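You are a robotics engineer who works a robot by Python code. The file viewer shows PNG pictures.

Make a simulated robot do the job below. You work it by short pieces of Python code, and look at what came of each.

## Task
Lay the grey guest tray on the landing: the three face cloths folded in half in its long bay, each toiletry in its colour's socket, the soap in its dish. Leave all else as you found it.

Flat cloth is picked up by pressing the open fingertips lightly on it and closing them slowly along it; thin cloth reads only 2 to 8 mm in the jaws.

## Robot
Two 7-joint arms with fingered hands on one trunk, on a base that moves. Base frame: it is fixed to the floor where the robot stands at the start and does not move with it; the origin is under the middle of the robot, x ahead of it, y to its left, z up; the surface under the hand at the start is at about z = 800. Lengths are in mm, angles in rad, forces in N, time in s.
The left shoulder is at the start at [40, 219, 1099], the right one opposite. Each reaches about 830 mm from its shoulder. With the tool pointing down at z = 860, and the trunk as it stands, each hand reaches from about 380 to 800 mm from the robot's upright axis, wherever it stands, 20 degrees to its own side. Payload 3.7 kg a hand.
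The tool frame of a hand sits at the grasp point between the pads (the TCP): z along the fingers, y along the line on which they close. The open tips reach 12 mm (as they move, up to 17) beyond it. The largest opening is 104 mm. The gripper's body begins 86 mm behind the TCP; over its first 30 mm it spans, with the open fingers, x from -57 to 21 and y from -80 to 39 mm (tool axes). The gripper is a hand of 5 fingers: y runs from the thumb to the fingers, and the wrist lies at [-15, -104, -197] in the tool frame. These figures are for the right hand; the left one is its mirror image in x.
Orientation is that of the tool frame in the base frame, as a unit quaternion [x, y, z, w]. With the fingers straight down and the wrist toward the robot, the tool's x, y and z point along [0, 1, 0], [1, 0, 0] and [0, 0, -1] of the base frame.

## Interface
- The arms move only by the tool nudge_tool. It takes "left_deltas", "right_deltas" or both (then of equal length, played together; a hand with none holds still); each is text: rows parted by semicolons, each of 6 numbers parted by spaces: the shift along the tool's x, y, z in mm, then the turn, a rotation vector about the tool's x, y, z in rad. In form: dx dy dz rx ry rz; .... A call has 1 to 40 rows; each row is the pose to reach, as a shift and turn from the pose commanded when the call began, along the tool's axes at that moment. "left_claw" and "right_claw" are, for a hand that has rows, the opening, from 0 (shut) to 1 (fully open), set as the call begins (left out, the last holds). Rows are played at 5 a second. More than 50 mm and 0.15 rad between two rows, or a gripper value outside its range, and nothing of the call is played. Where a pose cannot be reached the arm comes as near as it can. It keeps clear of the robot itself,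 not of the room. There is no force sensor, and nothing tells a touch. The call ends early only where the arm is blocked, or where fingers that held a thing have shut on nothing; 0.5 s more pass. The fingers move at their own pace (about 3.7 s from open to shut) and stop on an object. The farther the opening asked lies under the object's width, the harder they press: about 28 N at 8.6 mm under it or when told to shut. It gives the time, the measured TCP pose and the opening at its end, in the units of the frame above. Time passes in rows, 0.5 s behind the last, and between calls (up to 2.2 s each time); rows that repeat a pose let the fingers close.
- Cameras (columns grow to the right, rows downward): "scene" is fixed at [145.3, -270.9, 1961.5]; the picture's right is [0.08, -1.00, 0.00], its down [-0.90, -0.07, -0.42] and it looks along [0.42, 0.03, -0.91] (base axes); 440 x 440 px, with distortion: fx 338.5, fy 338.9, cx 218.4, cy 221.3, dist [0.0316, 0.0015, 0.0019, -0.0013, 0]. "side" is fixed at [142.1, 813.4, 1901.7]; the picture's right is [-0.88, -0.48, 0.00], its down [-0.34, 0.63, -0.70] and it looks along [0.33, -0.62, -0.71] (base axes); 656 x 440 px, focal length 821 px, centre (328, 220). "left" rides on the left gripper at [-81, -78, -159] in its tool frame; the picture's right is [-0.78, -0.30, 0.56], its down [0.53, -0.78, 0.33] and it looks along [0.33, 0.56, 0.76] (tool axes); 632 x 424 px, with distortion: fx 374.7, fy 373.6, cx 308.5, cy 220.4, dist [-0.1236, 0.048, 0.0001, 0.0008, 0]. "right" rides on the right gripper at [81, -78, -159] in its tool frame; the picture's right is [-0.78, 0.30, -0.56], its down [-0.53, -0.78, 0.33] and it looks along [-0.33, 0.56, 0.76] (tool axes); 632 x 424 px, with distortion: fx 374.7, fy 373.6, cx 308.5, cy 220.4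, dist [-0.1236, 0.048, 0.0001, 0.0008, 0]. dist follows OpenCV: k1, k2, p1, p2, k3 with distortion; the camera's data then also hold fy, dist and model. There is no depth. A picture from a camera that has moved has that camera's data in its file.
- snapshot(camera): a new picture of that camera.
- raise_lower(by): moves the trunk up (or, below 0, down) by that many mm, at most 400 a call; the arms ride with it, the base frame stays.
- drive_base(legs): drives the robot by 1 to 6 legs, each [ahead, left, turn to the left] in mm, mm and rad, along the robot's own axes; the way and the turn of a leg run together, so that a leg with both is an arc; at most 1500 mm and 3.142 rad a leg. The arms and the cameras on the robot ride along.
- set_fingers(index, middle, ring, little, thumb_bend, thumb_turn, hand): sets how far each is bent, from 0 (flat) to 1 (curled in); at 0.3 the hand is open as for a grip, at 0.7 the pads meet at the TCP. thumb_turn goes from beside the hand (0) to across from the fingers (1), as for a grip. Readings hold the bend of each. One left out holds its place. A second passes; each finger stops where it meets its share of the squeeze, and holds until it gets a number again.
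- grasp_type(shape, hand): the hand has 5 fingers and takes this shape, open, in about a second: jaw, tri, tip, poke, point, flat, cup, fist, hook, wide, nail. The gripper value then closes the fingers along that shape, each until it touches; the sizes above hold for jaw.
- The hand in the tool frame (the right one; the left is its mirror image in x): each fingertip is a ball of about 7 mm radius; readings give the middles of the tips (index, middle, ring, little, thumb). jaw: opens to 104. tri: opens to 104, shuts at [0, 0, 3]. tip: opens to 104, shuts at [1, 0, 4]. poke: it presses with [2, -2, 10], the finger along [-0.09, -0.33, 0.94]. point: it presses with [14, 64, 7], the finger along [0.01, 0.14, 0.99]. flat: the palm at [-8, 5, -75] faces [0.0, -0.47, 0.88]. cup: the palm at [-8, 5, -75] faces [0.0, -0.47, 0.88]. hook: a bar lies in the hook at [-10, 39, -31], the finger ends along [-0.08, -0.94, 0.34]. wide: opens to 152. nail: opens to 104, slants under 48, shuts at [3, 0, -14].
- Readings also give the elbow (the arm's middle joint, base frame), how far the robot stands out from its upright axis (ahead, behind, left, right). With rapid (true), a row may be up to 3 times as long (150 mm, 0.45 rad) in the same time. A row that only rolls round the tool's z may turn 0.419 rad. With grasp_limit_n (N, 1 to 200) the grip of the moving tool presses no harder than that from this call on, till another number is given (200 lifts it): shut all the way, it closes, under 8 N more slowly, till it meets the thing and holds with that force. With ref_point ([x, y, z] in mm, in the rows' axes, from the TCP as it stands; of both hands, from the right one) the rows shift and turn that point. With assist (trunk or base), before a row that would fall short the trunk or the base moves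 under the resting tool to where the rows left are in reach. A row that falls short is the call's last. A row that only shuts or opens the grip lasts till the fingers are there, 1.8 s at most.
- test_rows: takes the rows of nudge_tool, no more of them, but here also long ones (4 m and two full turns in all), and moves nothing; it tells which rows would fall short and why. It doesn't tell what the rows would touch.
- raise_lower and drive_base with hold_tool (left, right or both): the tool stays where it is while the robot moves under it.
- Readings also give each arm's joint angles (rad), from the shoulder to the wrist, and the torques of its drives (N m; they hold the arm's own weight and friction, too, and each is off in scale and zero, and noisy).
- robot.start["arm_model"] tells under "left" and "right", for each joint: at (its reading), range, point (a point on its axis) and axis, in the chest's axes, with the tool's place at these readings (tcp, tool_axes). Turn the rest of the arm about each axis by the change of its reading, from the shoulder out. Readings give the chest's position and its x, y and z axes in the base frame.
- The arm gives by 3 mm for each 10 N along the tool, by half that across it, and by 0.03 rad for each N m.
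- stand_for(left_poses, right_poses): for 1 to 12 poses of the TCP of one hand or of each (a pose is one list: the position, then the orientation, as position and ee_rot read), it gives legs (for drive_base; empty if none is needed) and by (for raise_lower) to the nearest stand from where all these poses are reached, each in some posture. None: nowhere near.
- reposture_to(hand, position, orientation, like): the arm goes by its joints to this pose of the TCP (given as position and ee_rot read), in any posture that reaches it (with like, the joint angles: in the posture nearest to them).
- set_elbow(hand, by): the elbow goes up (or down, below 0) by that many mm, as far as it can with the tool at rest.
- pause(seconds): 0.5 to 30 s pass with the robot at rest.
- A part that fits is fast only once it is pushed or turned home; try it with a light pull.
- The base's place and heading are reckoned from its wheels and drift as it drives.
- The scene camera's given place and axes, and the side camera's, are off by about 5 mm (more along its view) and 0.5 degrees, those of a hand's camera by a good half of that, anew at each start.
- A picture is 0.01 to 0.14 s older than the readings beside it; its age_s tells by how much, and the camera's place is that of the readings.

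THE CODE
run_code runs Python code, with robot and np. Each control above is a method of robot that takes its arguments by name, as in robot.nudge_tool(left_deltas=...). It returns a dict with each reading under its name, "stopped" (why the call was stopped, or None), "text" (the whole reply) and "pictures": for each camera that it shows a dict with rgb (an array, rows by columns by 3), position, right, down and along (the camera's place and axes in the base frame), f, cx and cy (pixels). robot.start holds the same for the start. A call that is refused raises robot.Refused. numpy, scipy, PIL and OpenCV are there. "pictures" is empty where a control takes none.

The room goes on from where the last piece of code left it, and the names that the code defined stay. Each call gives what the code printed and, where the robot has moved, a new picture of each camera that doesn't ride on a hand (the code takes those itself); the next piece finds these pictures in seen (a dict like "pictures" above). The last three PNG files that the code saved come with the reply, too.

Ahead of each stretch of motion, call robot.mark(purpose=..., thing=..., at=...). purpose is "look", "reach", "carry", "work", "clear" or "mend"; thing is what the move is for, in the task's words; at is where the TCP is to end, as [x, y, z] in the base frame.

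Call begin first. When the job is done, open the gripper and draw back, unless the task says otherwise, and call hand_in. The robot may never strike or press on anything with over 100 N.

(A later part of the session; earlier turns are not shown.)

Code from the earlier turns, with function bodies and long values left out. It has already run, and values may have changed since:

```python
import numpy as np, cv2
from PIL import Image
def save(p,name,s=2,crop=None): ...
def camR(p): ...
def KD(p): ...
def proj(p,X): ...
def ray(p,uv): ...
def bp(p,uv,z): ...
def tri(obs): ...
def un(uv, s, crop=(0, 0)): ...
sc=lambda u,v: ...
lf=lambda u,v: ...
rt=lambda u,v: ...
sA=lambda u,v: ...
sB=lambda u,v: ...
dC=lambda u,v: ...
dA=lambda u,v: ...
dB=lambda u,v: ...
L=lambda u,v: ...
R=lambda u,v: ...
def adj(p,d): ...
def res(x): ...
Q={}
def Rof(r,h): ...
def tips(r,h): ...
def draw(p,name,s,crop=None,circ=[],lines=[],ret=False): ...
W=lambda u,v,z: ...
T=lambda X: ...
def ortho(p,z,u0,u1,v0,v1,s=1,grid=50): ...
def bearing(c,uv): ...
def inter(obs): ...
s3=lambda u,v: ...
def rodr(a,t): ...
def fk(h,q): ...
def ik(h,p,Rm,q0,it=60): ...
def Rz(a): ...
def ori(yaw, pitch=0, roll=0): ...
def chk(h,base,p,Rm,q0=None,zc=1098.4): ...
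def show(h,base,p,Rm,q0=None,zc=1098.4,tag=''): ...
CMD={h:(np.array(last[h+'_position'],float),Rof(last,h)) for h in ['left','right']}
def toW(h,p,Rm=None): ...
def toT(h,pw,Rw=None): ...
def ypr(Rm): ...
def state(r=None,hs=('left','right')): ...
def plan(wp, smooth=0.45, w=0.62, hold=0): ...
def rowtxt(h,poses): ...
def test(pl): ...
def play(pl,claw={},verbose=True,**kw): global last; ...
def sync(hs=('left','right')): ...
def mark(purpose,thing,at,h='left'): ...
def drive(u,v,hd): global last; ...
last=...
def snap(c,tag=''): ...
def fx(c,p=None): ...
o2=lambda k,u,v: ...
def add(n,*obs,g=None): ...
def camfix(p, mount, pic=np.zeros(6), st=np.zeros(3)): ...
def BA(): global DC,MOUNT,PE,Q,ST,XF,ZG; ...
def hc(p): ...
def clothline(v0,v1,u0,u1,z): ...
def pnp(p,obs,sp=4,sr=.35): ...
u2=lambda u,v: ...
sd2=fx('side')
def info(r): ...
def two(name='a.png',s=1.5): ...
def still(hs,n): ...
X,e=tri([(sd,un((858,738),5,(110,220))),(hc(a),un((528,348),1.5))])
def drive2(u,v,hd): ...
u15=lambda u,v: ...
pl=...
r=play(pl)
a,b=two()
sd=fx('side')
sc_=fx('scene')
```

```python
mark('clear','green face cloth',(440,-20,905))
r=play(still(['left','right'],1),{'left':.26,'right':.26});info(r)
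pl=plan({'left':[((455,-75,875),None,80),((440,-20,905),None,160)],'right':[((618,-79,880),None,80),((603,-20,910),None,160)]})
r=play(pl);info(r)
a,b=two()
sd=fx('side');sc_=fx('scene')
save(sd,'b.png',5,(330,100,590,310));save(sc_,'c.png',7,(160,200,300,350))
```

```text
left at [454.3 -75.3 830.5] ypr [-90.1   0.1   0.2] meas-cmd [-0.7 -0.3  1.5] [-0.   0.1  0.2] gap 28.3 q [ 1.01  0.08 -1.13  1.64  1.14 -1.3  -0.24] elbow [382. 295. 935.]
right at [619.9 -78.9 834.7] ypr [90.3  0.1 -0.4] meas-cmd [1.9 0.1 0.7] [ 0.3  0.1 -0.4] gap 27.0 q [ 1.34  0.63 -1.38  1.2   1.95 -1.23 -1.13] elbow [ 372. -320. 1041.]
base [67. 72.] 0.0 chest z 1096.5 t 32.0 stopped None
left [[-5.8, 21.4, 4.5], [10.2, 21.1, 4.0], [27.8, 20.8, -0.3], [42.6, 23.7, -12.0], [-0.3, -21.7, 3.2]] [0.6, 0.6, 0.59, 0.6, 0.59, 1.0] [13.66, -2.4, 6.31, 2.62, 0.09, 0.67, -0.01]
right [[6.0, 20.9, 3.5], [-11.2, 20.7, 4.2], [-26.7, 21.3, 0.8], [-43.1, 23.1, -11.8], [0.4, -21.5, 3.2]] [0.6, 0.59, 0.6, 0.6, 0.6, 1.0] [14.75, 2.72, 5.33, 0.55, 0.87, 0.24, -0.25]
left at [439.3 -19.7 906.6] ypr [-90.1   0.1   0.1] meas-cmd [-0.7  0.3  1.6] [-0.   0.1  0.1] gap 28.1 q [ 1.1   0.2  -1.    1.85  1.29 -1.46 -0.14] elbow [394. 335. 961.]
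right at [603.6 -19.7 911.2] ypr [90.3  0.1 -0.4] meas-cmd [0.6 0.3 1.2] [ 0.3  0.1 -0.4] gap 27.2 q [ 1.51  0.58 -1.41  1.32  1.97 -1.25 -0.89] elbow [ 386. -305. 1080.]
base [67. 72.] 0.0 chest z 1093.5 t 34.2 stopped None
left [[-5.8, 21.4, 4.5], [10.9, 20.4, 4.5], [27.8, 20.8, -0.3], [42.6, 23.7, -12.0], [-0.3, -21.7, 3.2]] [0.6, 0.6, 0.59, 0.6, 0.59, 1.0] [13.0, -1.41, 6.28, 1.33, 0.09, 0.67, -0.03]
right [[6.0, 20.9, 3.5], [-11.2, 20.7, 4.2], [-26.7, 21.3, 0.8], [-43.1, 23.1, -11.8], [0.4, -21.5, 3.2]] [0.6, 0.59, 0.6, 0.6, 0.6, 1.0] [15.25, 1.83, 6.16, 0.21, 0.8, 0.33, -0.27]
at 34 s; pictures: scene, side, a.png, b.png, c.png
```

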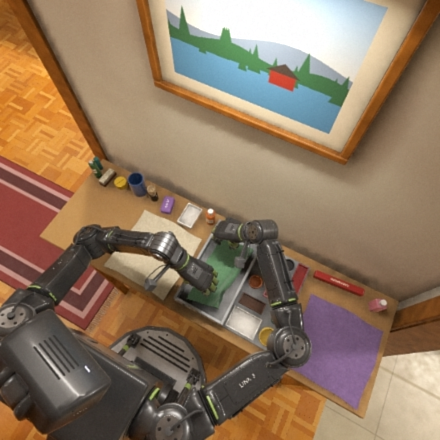

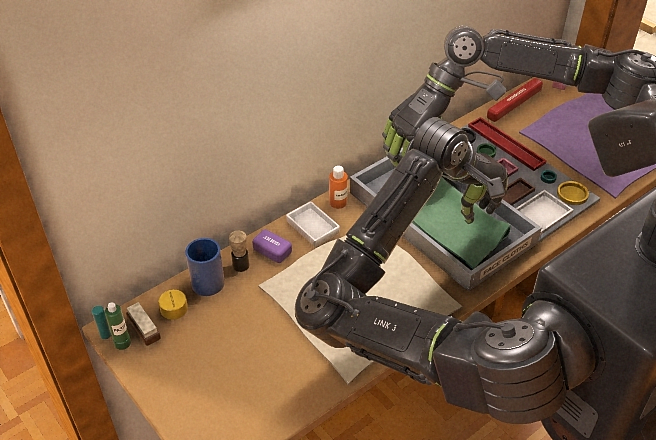

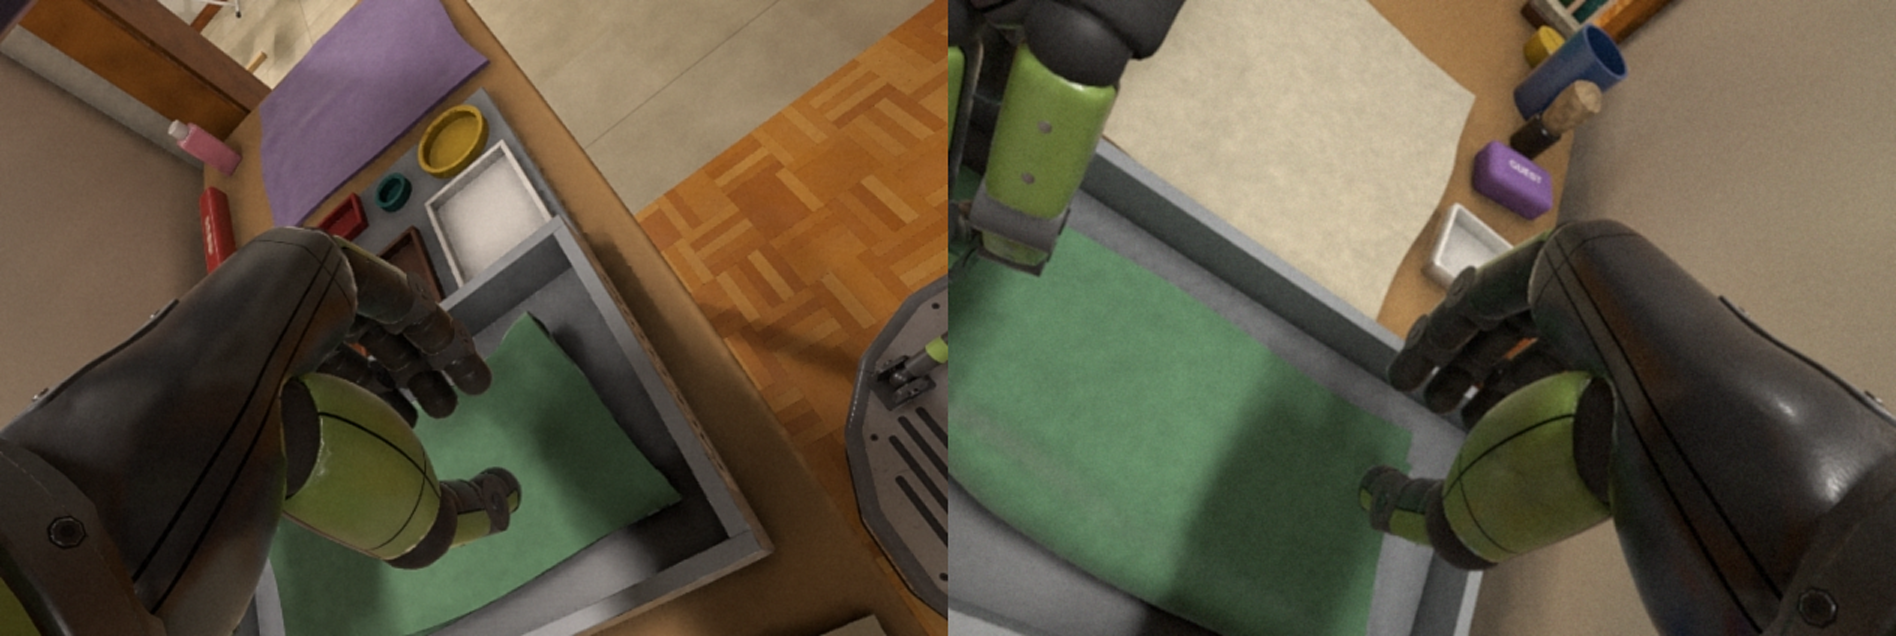

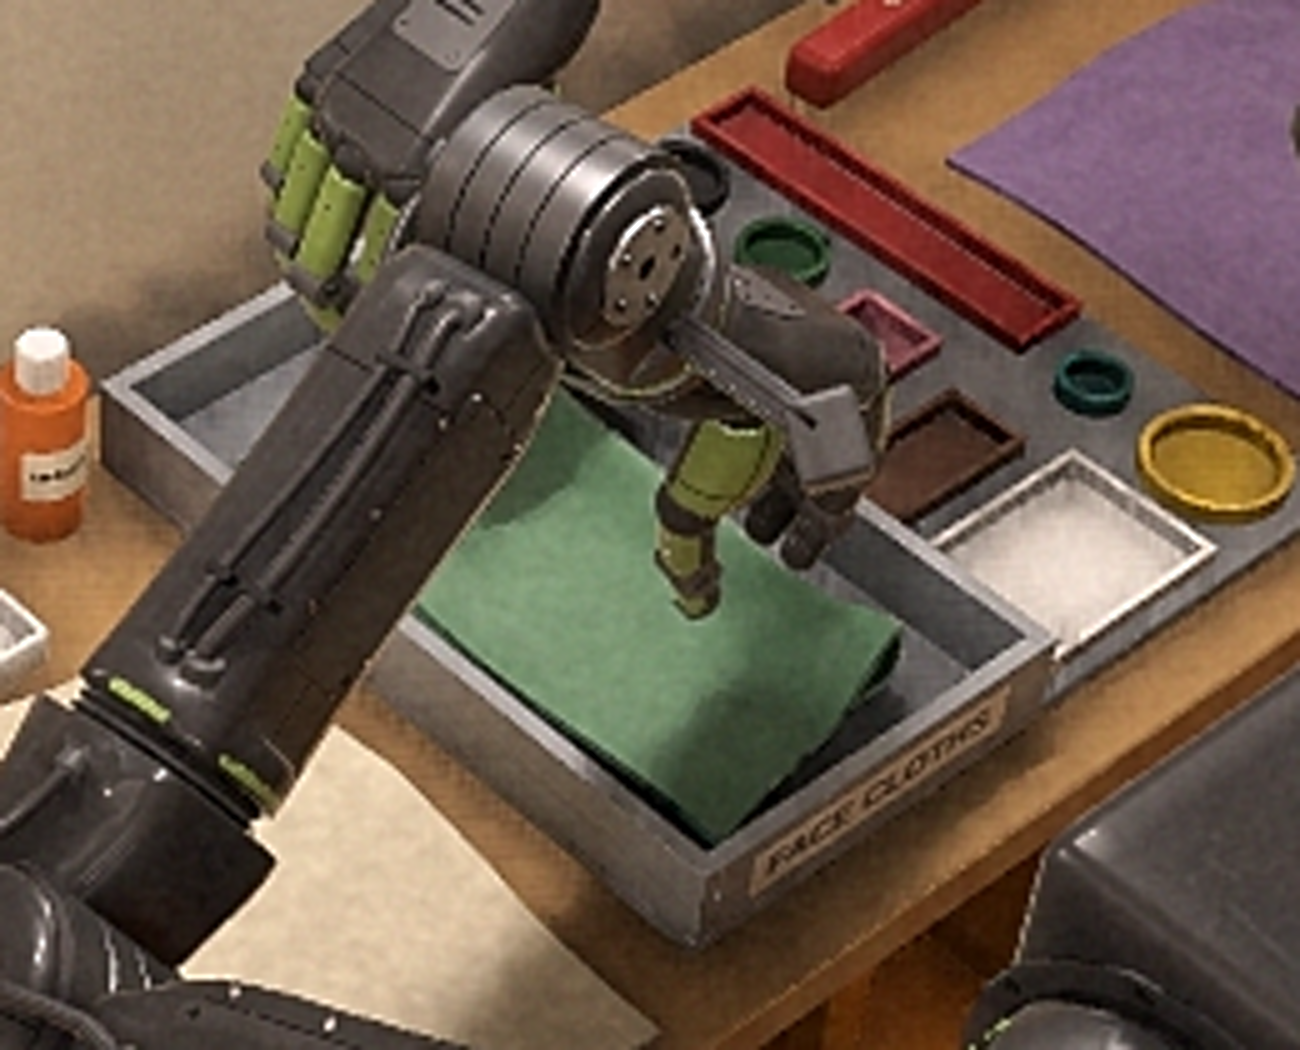

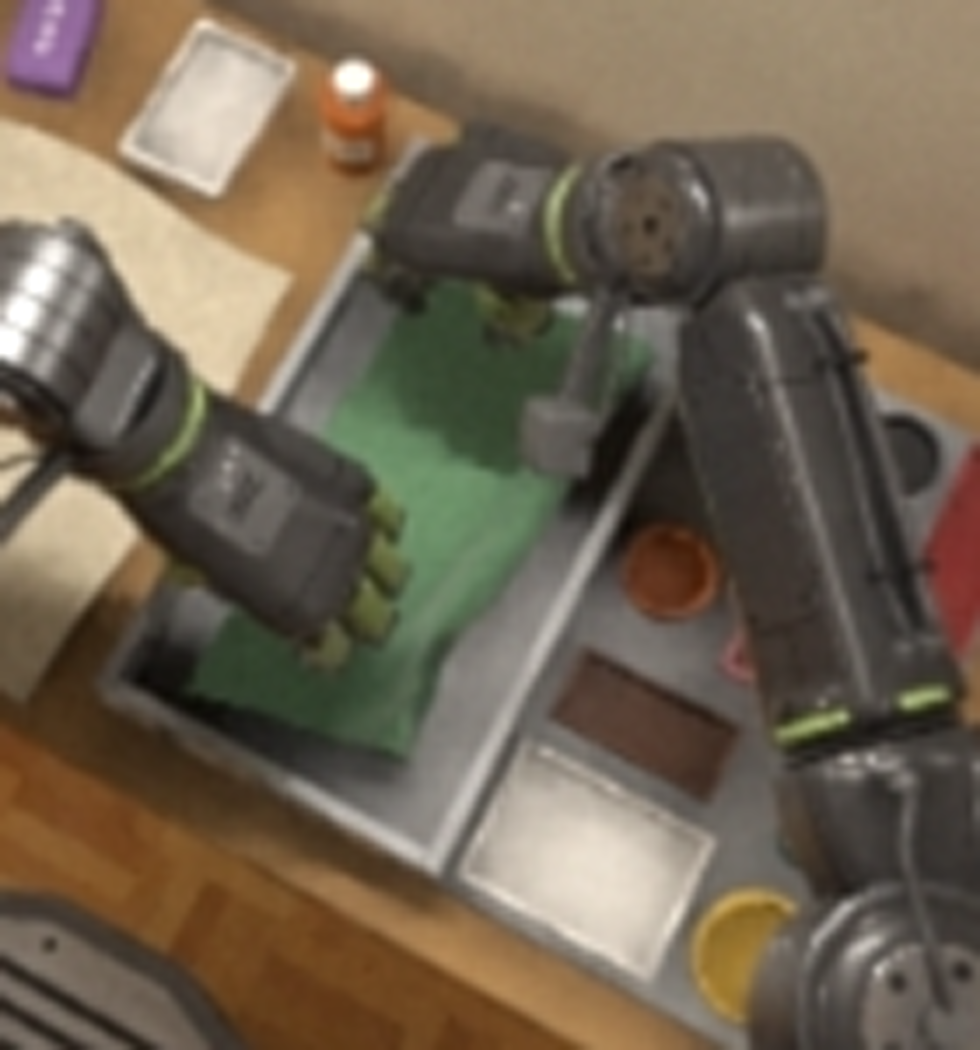

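```python
Image.fromarray(np.hstack([ortho(sd2,802.5,330,720,40,360,2),ortho(Q['r0'],802.5,330,720,40,360,2)])).save('a.png')
ql,dl=pnp(a,[('bNL',un((757,547),1.5)),('bNR',un((556,213),1.5)),('syellow',un((451,137),1.5)),('swNR',un((501,140),1.5)),('cNR',un((876,614),1.5))],sp=6,sr=.6)
qr,dr=pnp(b,[('cFL',u15(1475,97)),('dNL',u15(1456,202)),('cuptop',u15(1607,52)),('soaptop',u15(1524,171))],sp=6,sr=.6)
Image.fromarray(np.hstack([ortho(ql,814,360,720,-160,60,2),ortho(qr,814,360,720,-160,60,2),ortho(sc_,814,360,720,-160,60,2)])).save('b.png')
```

```text
true - told (table axes) [-4.1  1.1  1.3] [-0.53 -1.09 -1.08] res [ 0.4 -0.5  0.6 -0.1 -1.4  1.1  0.2 -1.3 -0.6  0.7] sd [1.2 0.6 1.6]
true - told (table axes) [ 0.5 -7.2 -5.8] [ 0.17 -0.01 -0.27] res [ 0.9 -0.2 -1.2  0.4 -0.3  0.1  0.4 -0.3] sd [3.6 2.7 4.5]
at 34 s; pictures: a.png, b.png
```

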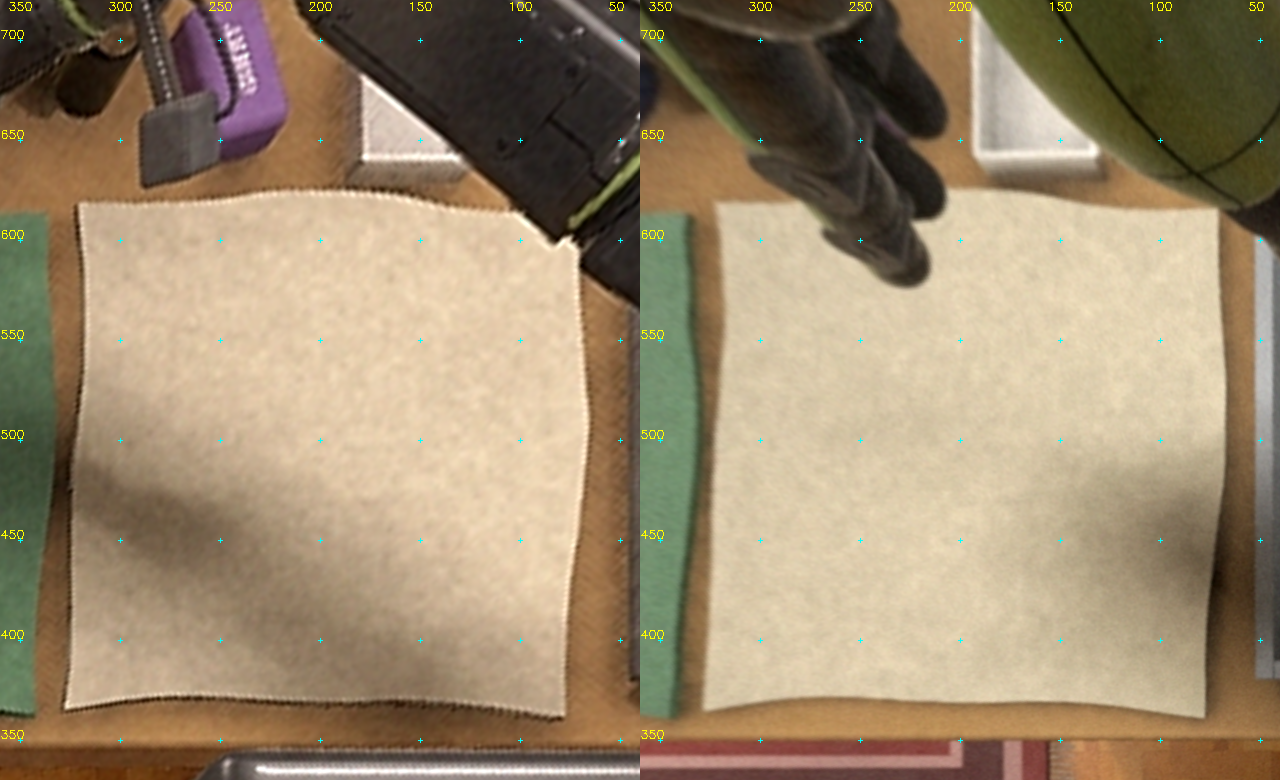

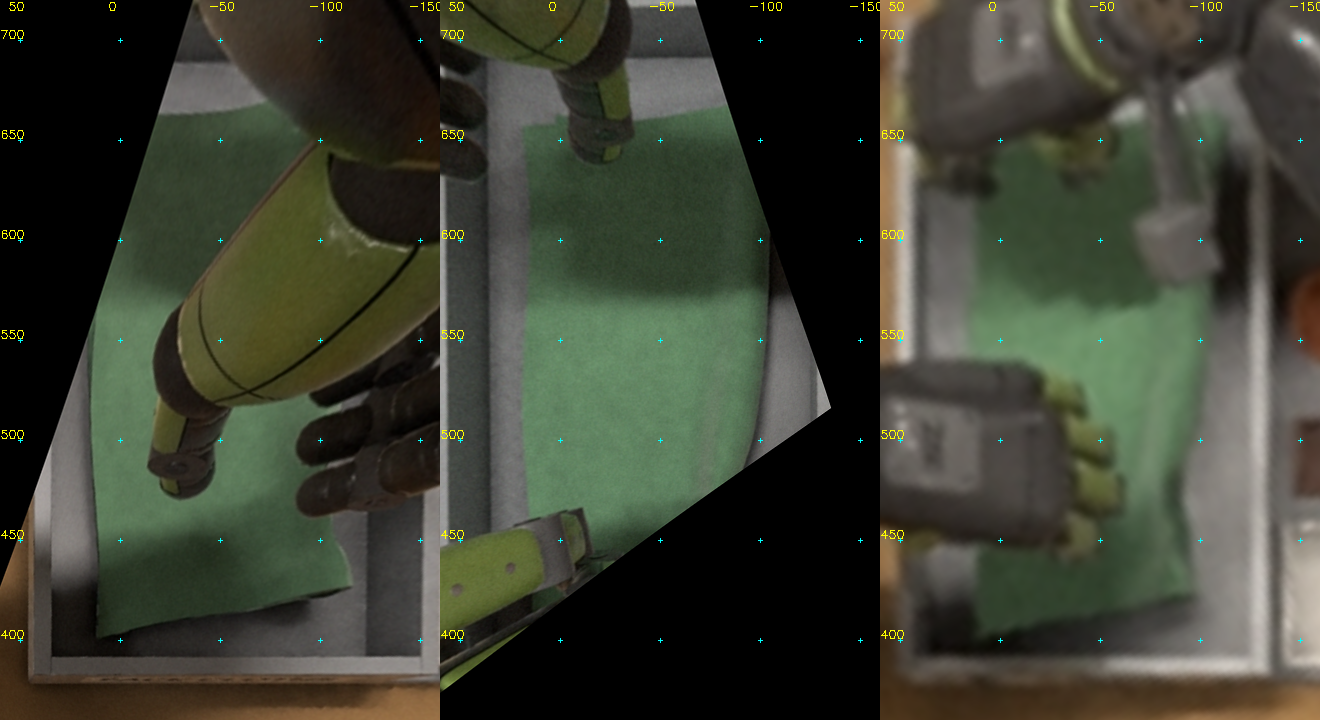

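```python
mark('reach','cream face cloth',(410,200,808))
pl=plan({'left':[((420,90,895),None,200),((410,200,850),None,200),((410,200,820),None,80),((410,200,807.5),None,25)],
         'right':[((582,90,900),None,200),((571,201,856),None,200),((571,201,826),None,80),((571,201,813.5),None,25)]})
r=play(pl,{'left':.43,'right':.43});info(r)
a,b=two()
sd=fx('side');sc_=fx('scene')
Image.fromarray(np.hstack([ortho(sd,814,360,720,-160,60,2),ortho(sc_,814,360,720,-160,60,2)])).save('b.png')
```

```text
left at [408.9 201.1 810.5] ypr [-90.1   0.5   0.3] meas-cmd [-1.1  1.1  3. ] [-0.   0.5  0.3] gap 44.1 q [ 0.65  0.9  -0.78  2.15  1.49 -1.3  -0.61] elbow [245. 530. 938.]
right at [570.7 203.3 816.8] ypr [90.1  0.1 -0.4] meas-cmd [-0.3  2.3  3.3] [ 0.2  0.1 -0.4] gap 44.1 q [ 1.38  0.06 -1.53  1.11  1.76 -0.96 -0.65] elbow [ 422. -147. 1036.]
base [67. 72.] 0.0 chest z 1094.0 t 37.3 stopped None
left [[-5.6, 28.8, 4.0], [10.6, 29.2, 4.0], [27.9, 29.7, 0.1], [43.3, 31.0, -11.9], [0.2, -30.0, 3.0]] [0.53, 0.53, 0.52, 0.53, 0.52, 1.0] [7.33, 5.67, 4.48, 1.12, 0.05, 0.18, -0.08]
right [[5.8, 28.9, 4.5], [-11.8, 28.9, 3.9], [-26.6, 30.2, 0.9], [-42.9, 32.4, -11.5], [0.4, -30.7, 3.1]] [0.53, 0.53, 0.53, 0.53, 0.53, 1.0] [14.53, -0.04, 4.06, 0.74, 0.47, 0.12, -0.26]
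at 37 s; pictures: scene, side, a.png, b.png
```

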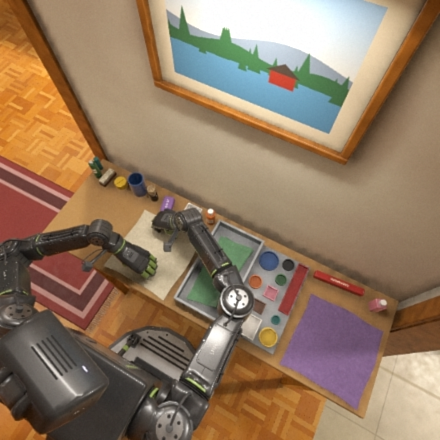

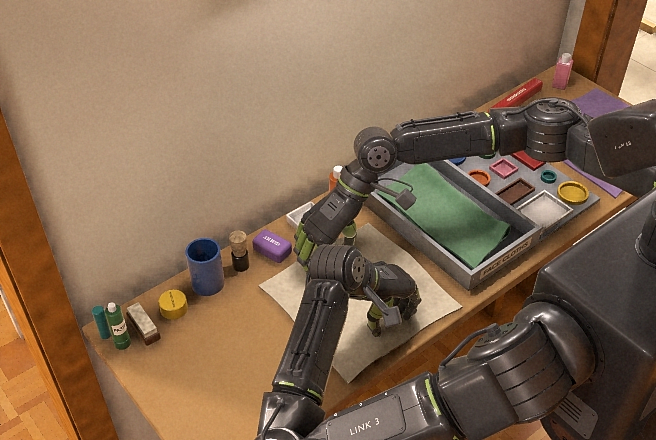

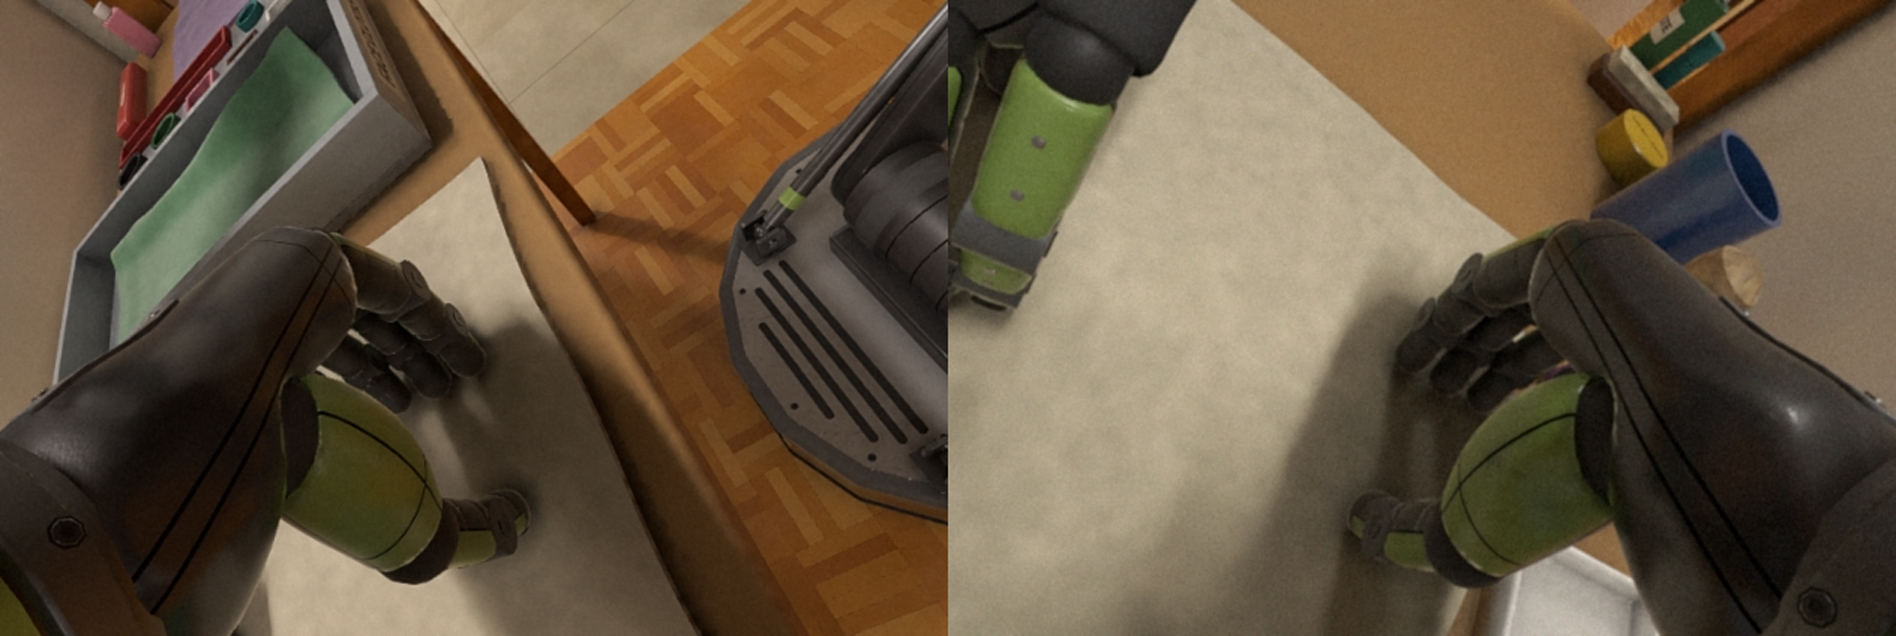

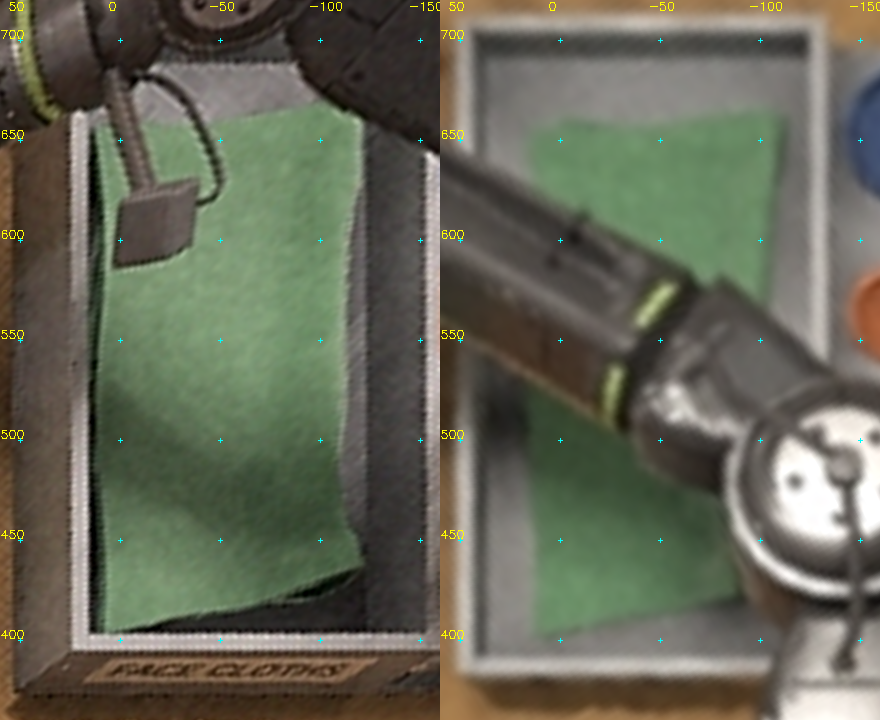

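```python
mark('work','cream face cloth',(410,200,806.5))
pl={'left':[(toW('left',(410,200,806.3)),CMD['left'][1])]*4,'right':[(toW('right',(571,201,813.2)),CMD['right'][1])]*4}
r=play(pl,{'left':0,'right':0});info(r)
a,b=two()
sd=fx('side');save(sd,'b.png',5,(240,190,480,400))
```

```text
left at [409.  201.4 811. ] ypr [-90.    0.5   0.3] meas-cmd [-1.   1.4  4.7] [0.1 0.5 0.3] gap 26.7 q [ 0.65  0.9  -0.78  2.15  1.49 -1.3  -0.61] elbow [245. 529. 938.]
right at [570.2 204.6 816.7] ypr [90.3  0.2 -0.4] meas-cmd [-0.8  3.6  3.5] [ 0.3  0.2 -0.4] gap 30.0 q [ 1.38  0.06 -1.53  1.11  1.76 -0.96 -0.65] elbow [ 421. -146. 1036.]
base [67. 72.] 0.0 chest z 1093.9 t 38.6 stopped None
left [[-5.6, 27.0, 4.2], [11.3, 22.8, 4.8], [28.7, 10.5, 1.0], [43.1, 12.2, -11.6], [0.0, -24.5, 3.5]] [0.54, 0.57, 0.68, 0.67, 0.62, 1.0] [7.18, 5.07, 3.23, 1.19, -0.24, 0.33, -0.04]
right [[6.0, 17.9, 3.9], [-11.5, 21.4, 3.7], [-27.2, 8.1, 0.4], [-43.1, 12.6, -11.9], [-0.5, -29.5, 2.9]] [0.62, 0.59, 0.69, 0.67, 0.55, 1.0] [14.22, 1.6, 2.93, 0.14, 0.19, -0.13, -0.2]
at 39 s; pictures: scene, side, a.png, b.png
```

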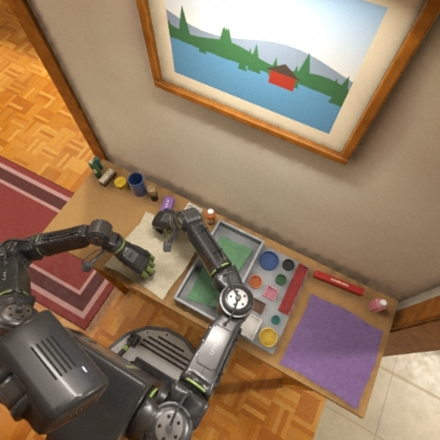

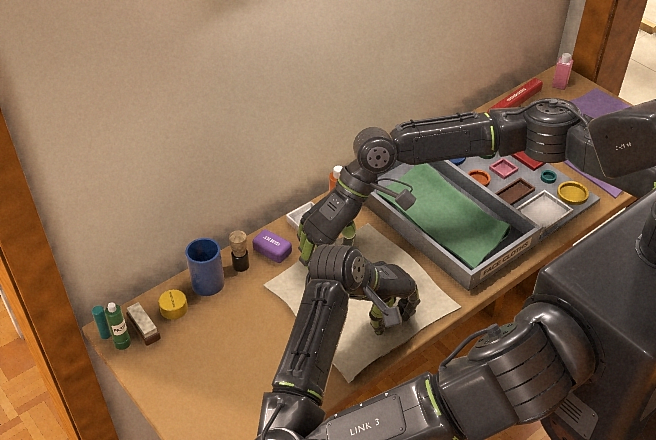

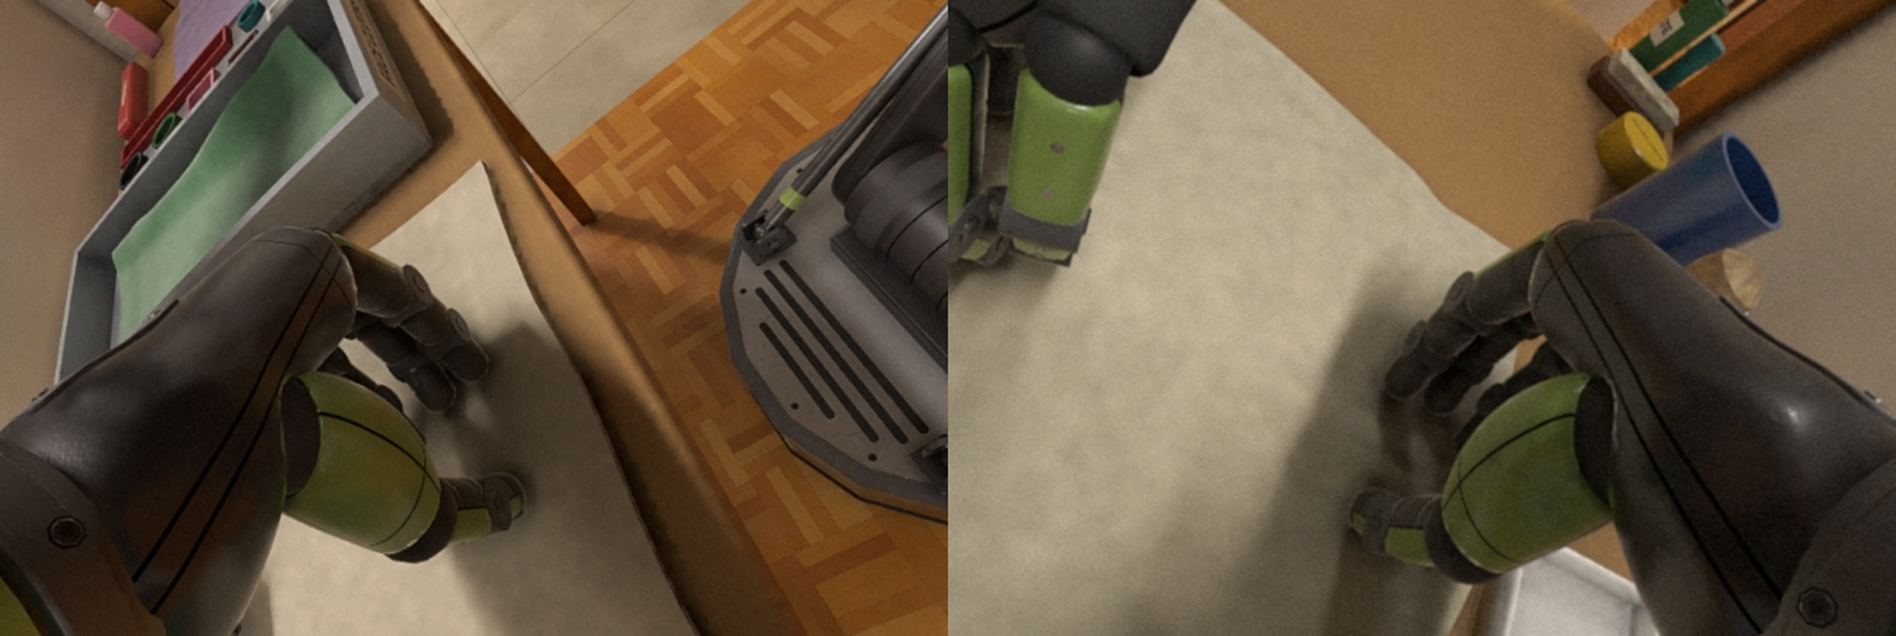

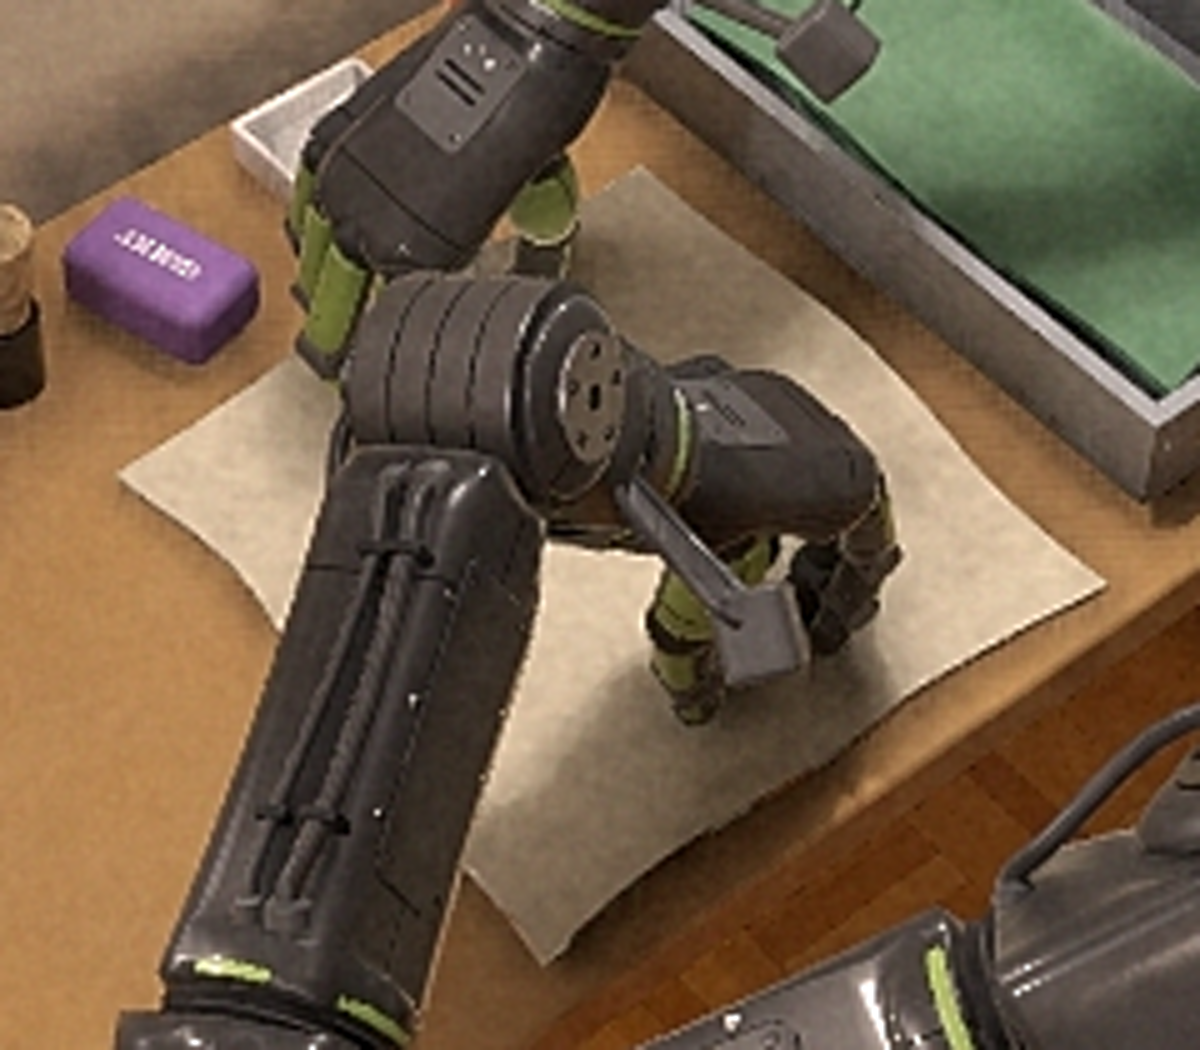

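```python
r=play(still(['left','right'],5),{'left':0,'right':0});info(r)
a,b=two()
sd=fx('side');save(sd,'b.png',5,(240,190,480,400))
```

```text
left at [408.3 200.8 810.3] ypr [-90.1   0.8   0.3] meas-cmd [-1.7  0.8  4. ] [-0.   0.8  0.3] gap 10.7 q [ 0.65  0.9  -0.78  2.15  1.49 -1.3  -0.61] elbow [244. 530. 937.]
right at [569.6 203.9 816.5] ypr [90.3  0.2 -0.3] meas-cmd [-1.4  2.9  3.3] [ 0.3  0.2 -0.3] gap 4.5 q [ 1.38  0.06 -1.53  1.11  1.76 -0.96 -0.65] elbow [ 422. -147. 1035.]
base [66.9 72. ] 0.0 chest z 1093.9 t 40.1 stopped None
left [[-5.8, 15.1, 3.7], [11.7, 12.4, 2.7], [28.4, 10.1, -0.4], [41.6, 11.9, -11.2], [-1.7, 0.3, -0.9]] [0.64, 0.67, 0.68, 0.69, 0.69, 1.0] [7.18, 4.92, 4.12, 0.48, -0.32, 0.21, -0.13]
right [[6.8, 6.8, 4.2], [-11.0, 6.9, 2.9], [-27.2, 3.1, 0.6], [-43.5, 5.7, -12.0], [-0.3, -7.2, -0.5]] [0.7, 0.71, 0.71, 0.71, 0.66, 1.0] [13.67, 1.09, 3.56, -0.04, -0.02, 0.06, -0.48]
at 40 s; pictures: scene, side, a.png, b.png
```

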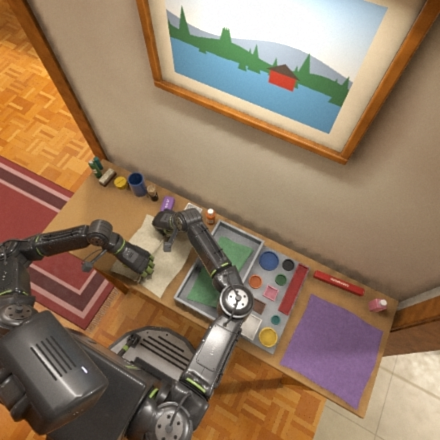

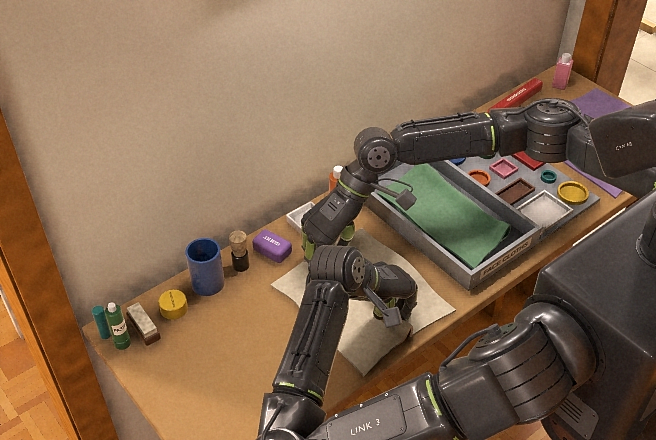

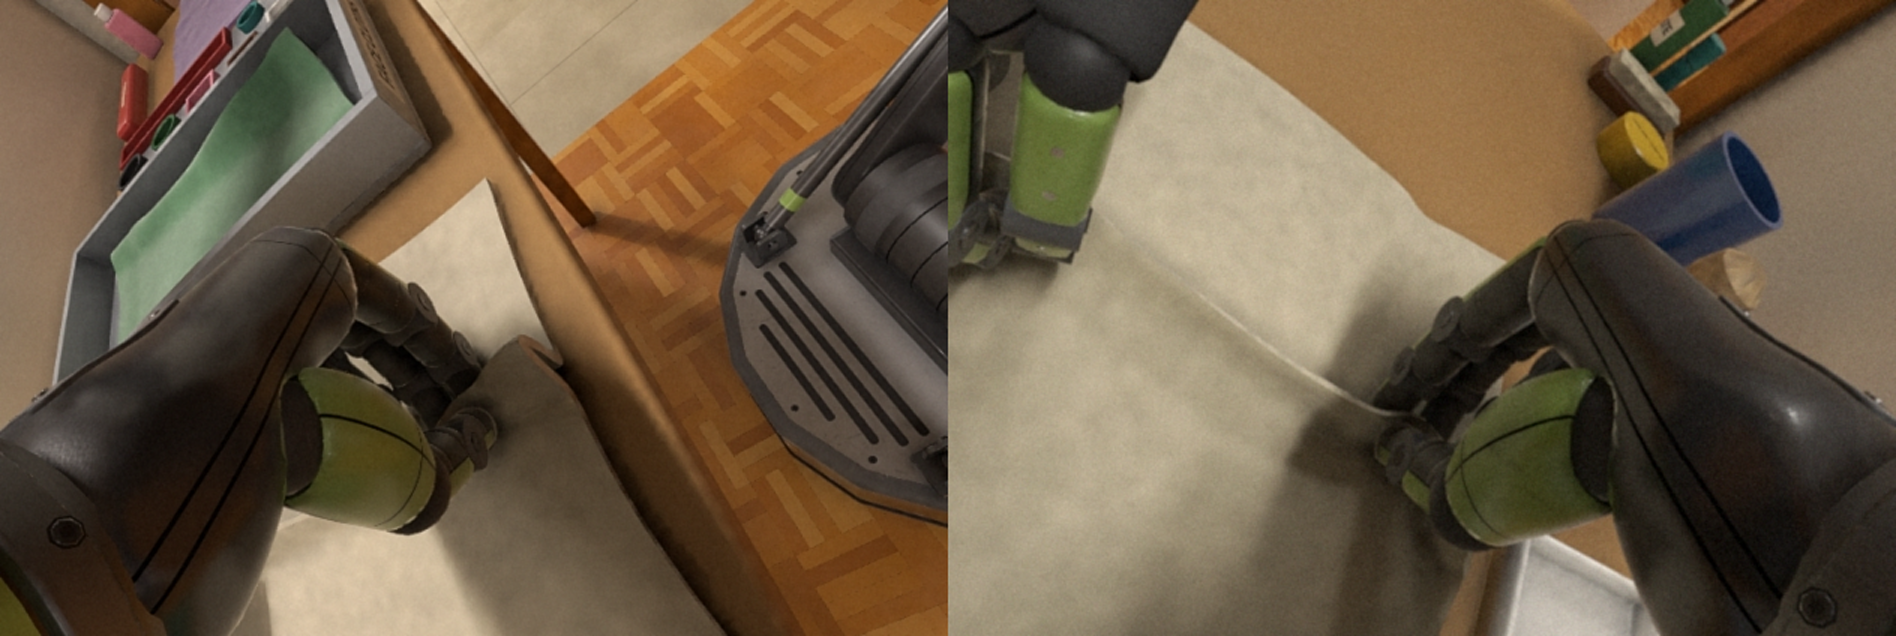

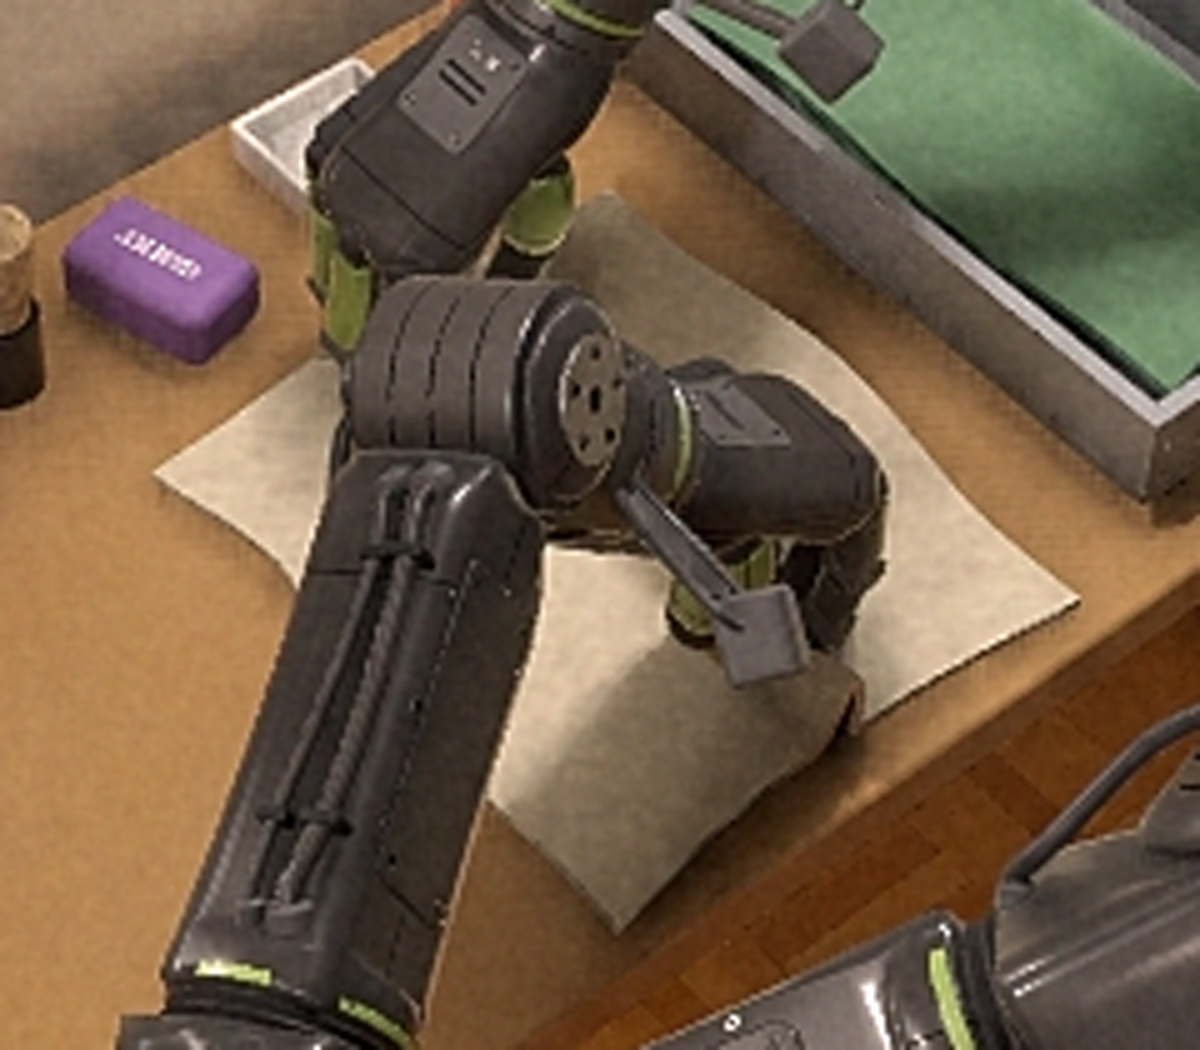

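```python
mark('carry','cream face cloth',(425,150,957))
pl=plan({'left':[((410,200,830),None,50),((410,200,925),None,110),((425,150,957),None,130)],'right':[((571,201,836),None,50),((571,201,931),None,110),((586,151,962),None,130)]})
r=play(pl);info(r)
a,b=two()
sd=fx('side');save(sd,'b.png',5,(240,130,480,360))
```

```text
left at [424.1 151.8 958.4] ypr [-90.1   0.3   0.1] meas-cmd [-0.9  1.8  1.4] [-0.   0.3  0.1] gap 6.2 q [ 1.09  0.68 -0.74  2.11  1.67 -1.56 -0.27] elbow [340. 478. 990.]
right at [584.5 152.9 963.3] ypr [90.4 -0.  -0.4] meas-cmd [-1.5  1.9  1.3] [ 0.4 -0.  -0.4] gap 0.0 q [ 1.61  0.18 -1.41  1.18  1.9  -1.2  -0.61] elbow [ 425. -186. 1113.]
base [67. 72.] 0.0 chest z 1095.9 t 43.0 stopped None
left [[-8.2, 14.3, 3.9], [10.1, 10.4, 4.1], [27.8, 6.3, 0.1], [43.2, 7.8, -12.2], [-1.7, 0.3, -0.9]] [0.64, 0.67, 0.7, 0.7, 0.7, 1.0] [11.01, 2.04, 5.69, 0.74, 0.63, 0.61, 0.11]
right [[7.9, 6.5, 5.2], [-12.3, 5.5, 3.3], [-27.6, -0.1, 1.3], [-43.2, 1.2, -12.9], [1.4, -6.8, 2.2]] [0.66, 0.71, 0.72, 0.72, 0.69, 1.0] [17.31, 2.72, 5.89, -0.58, 0.11, 0.78, -0.33]
at 44 s; pictures: scene, side, a.png, b.png
```

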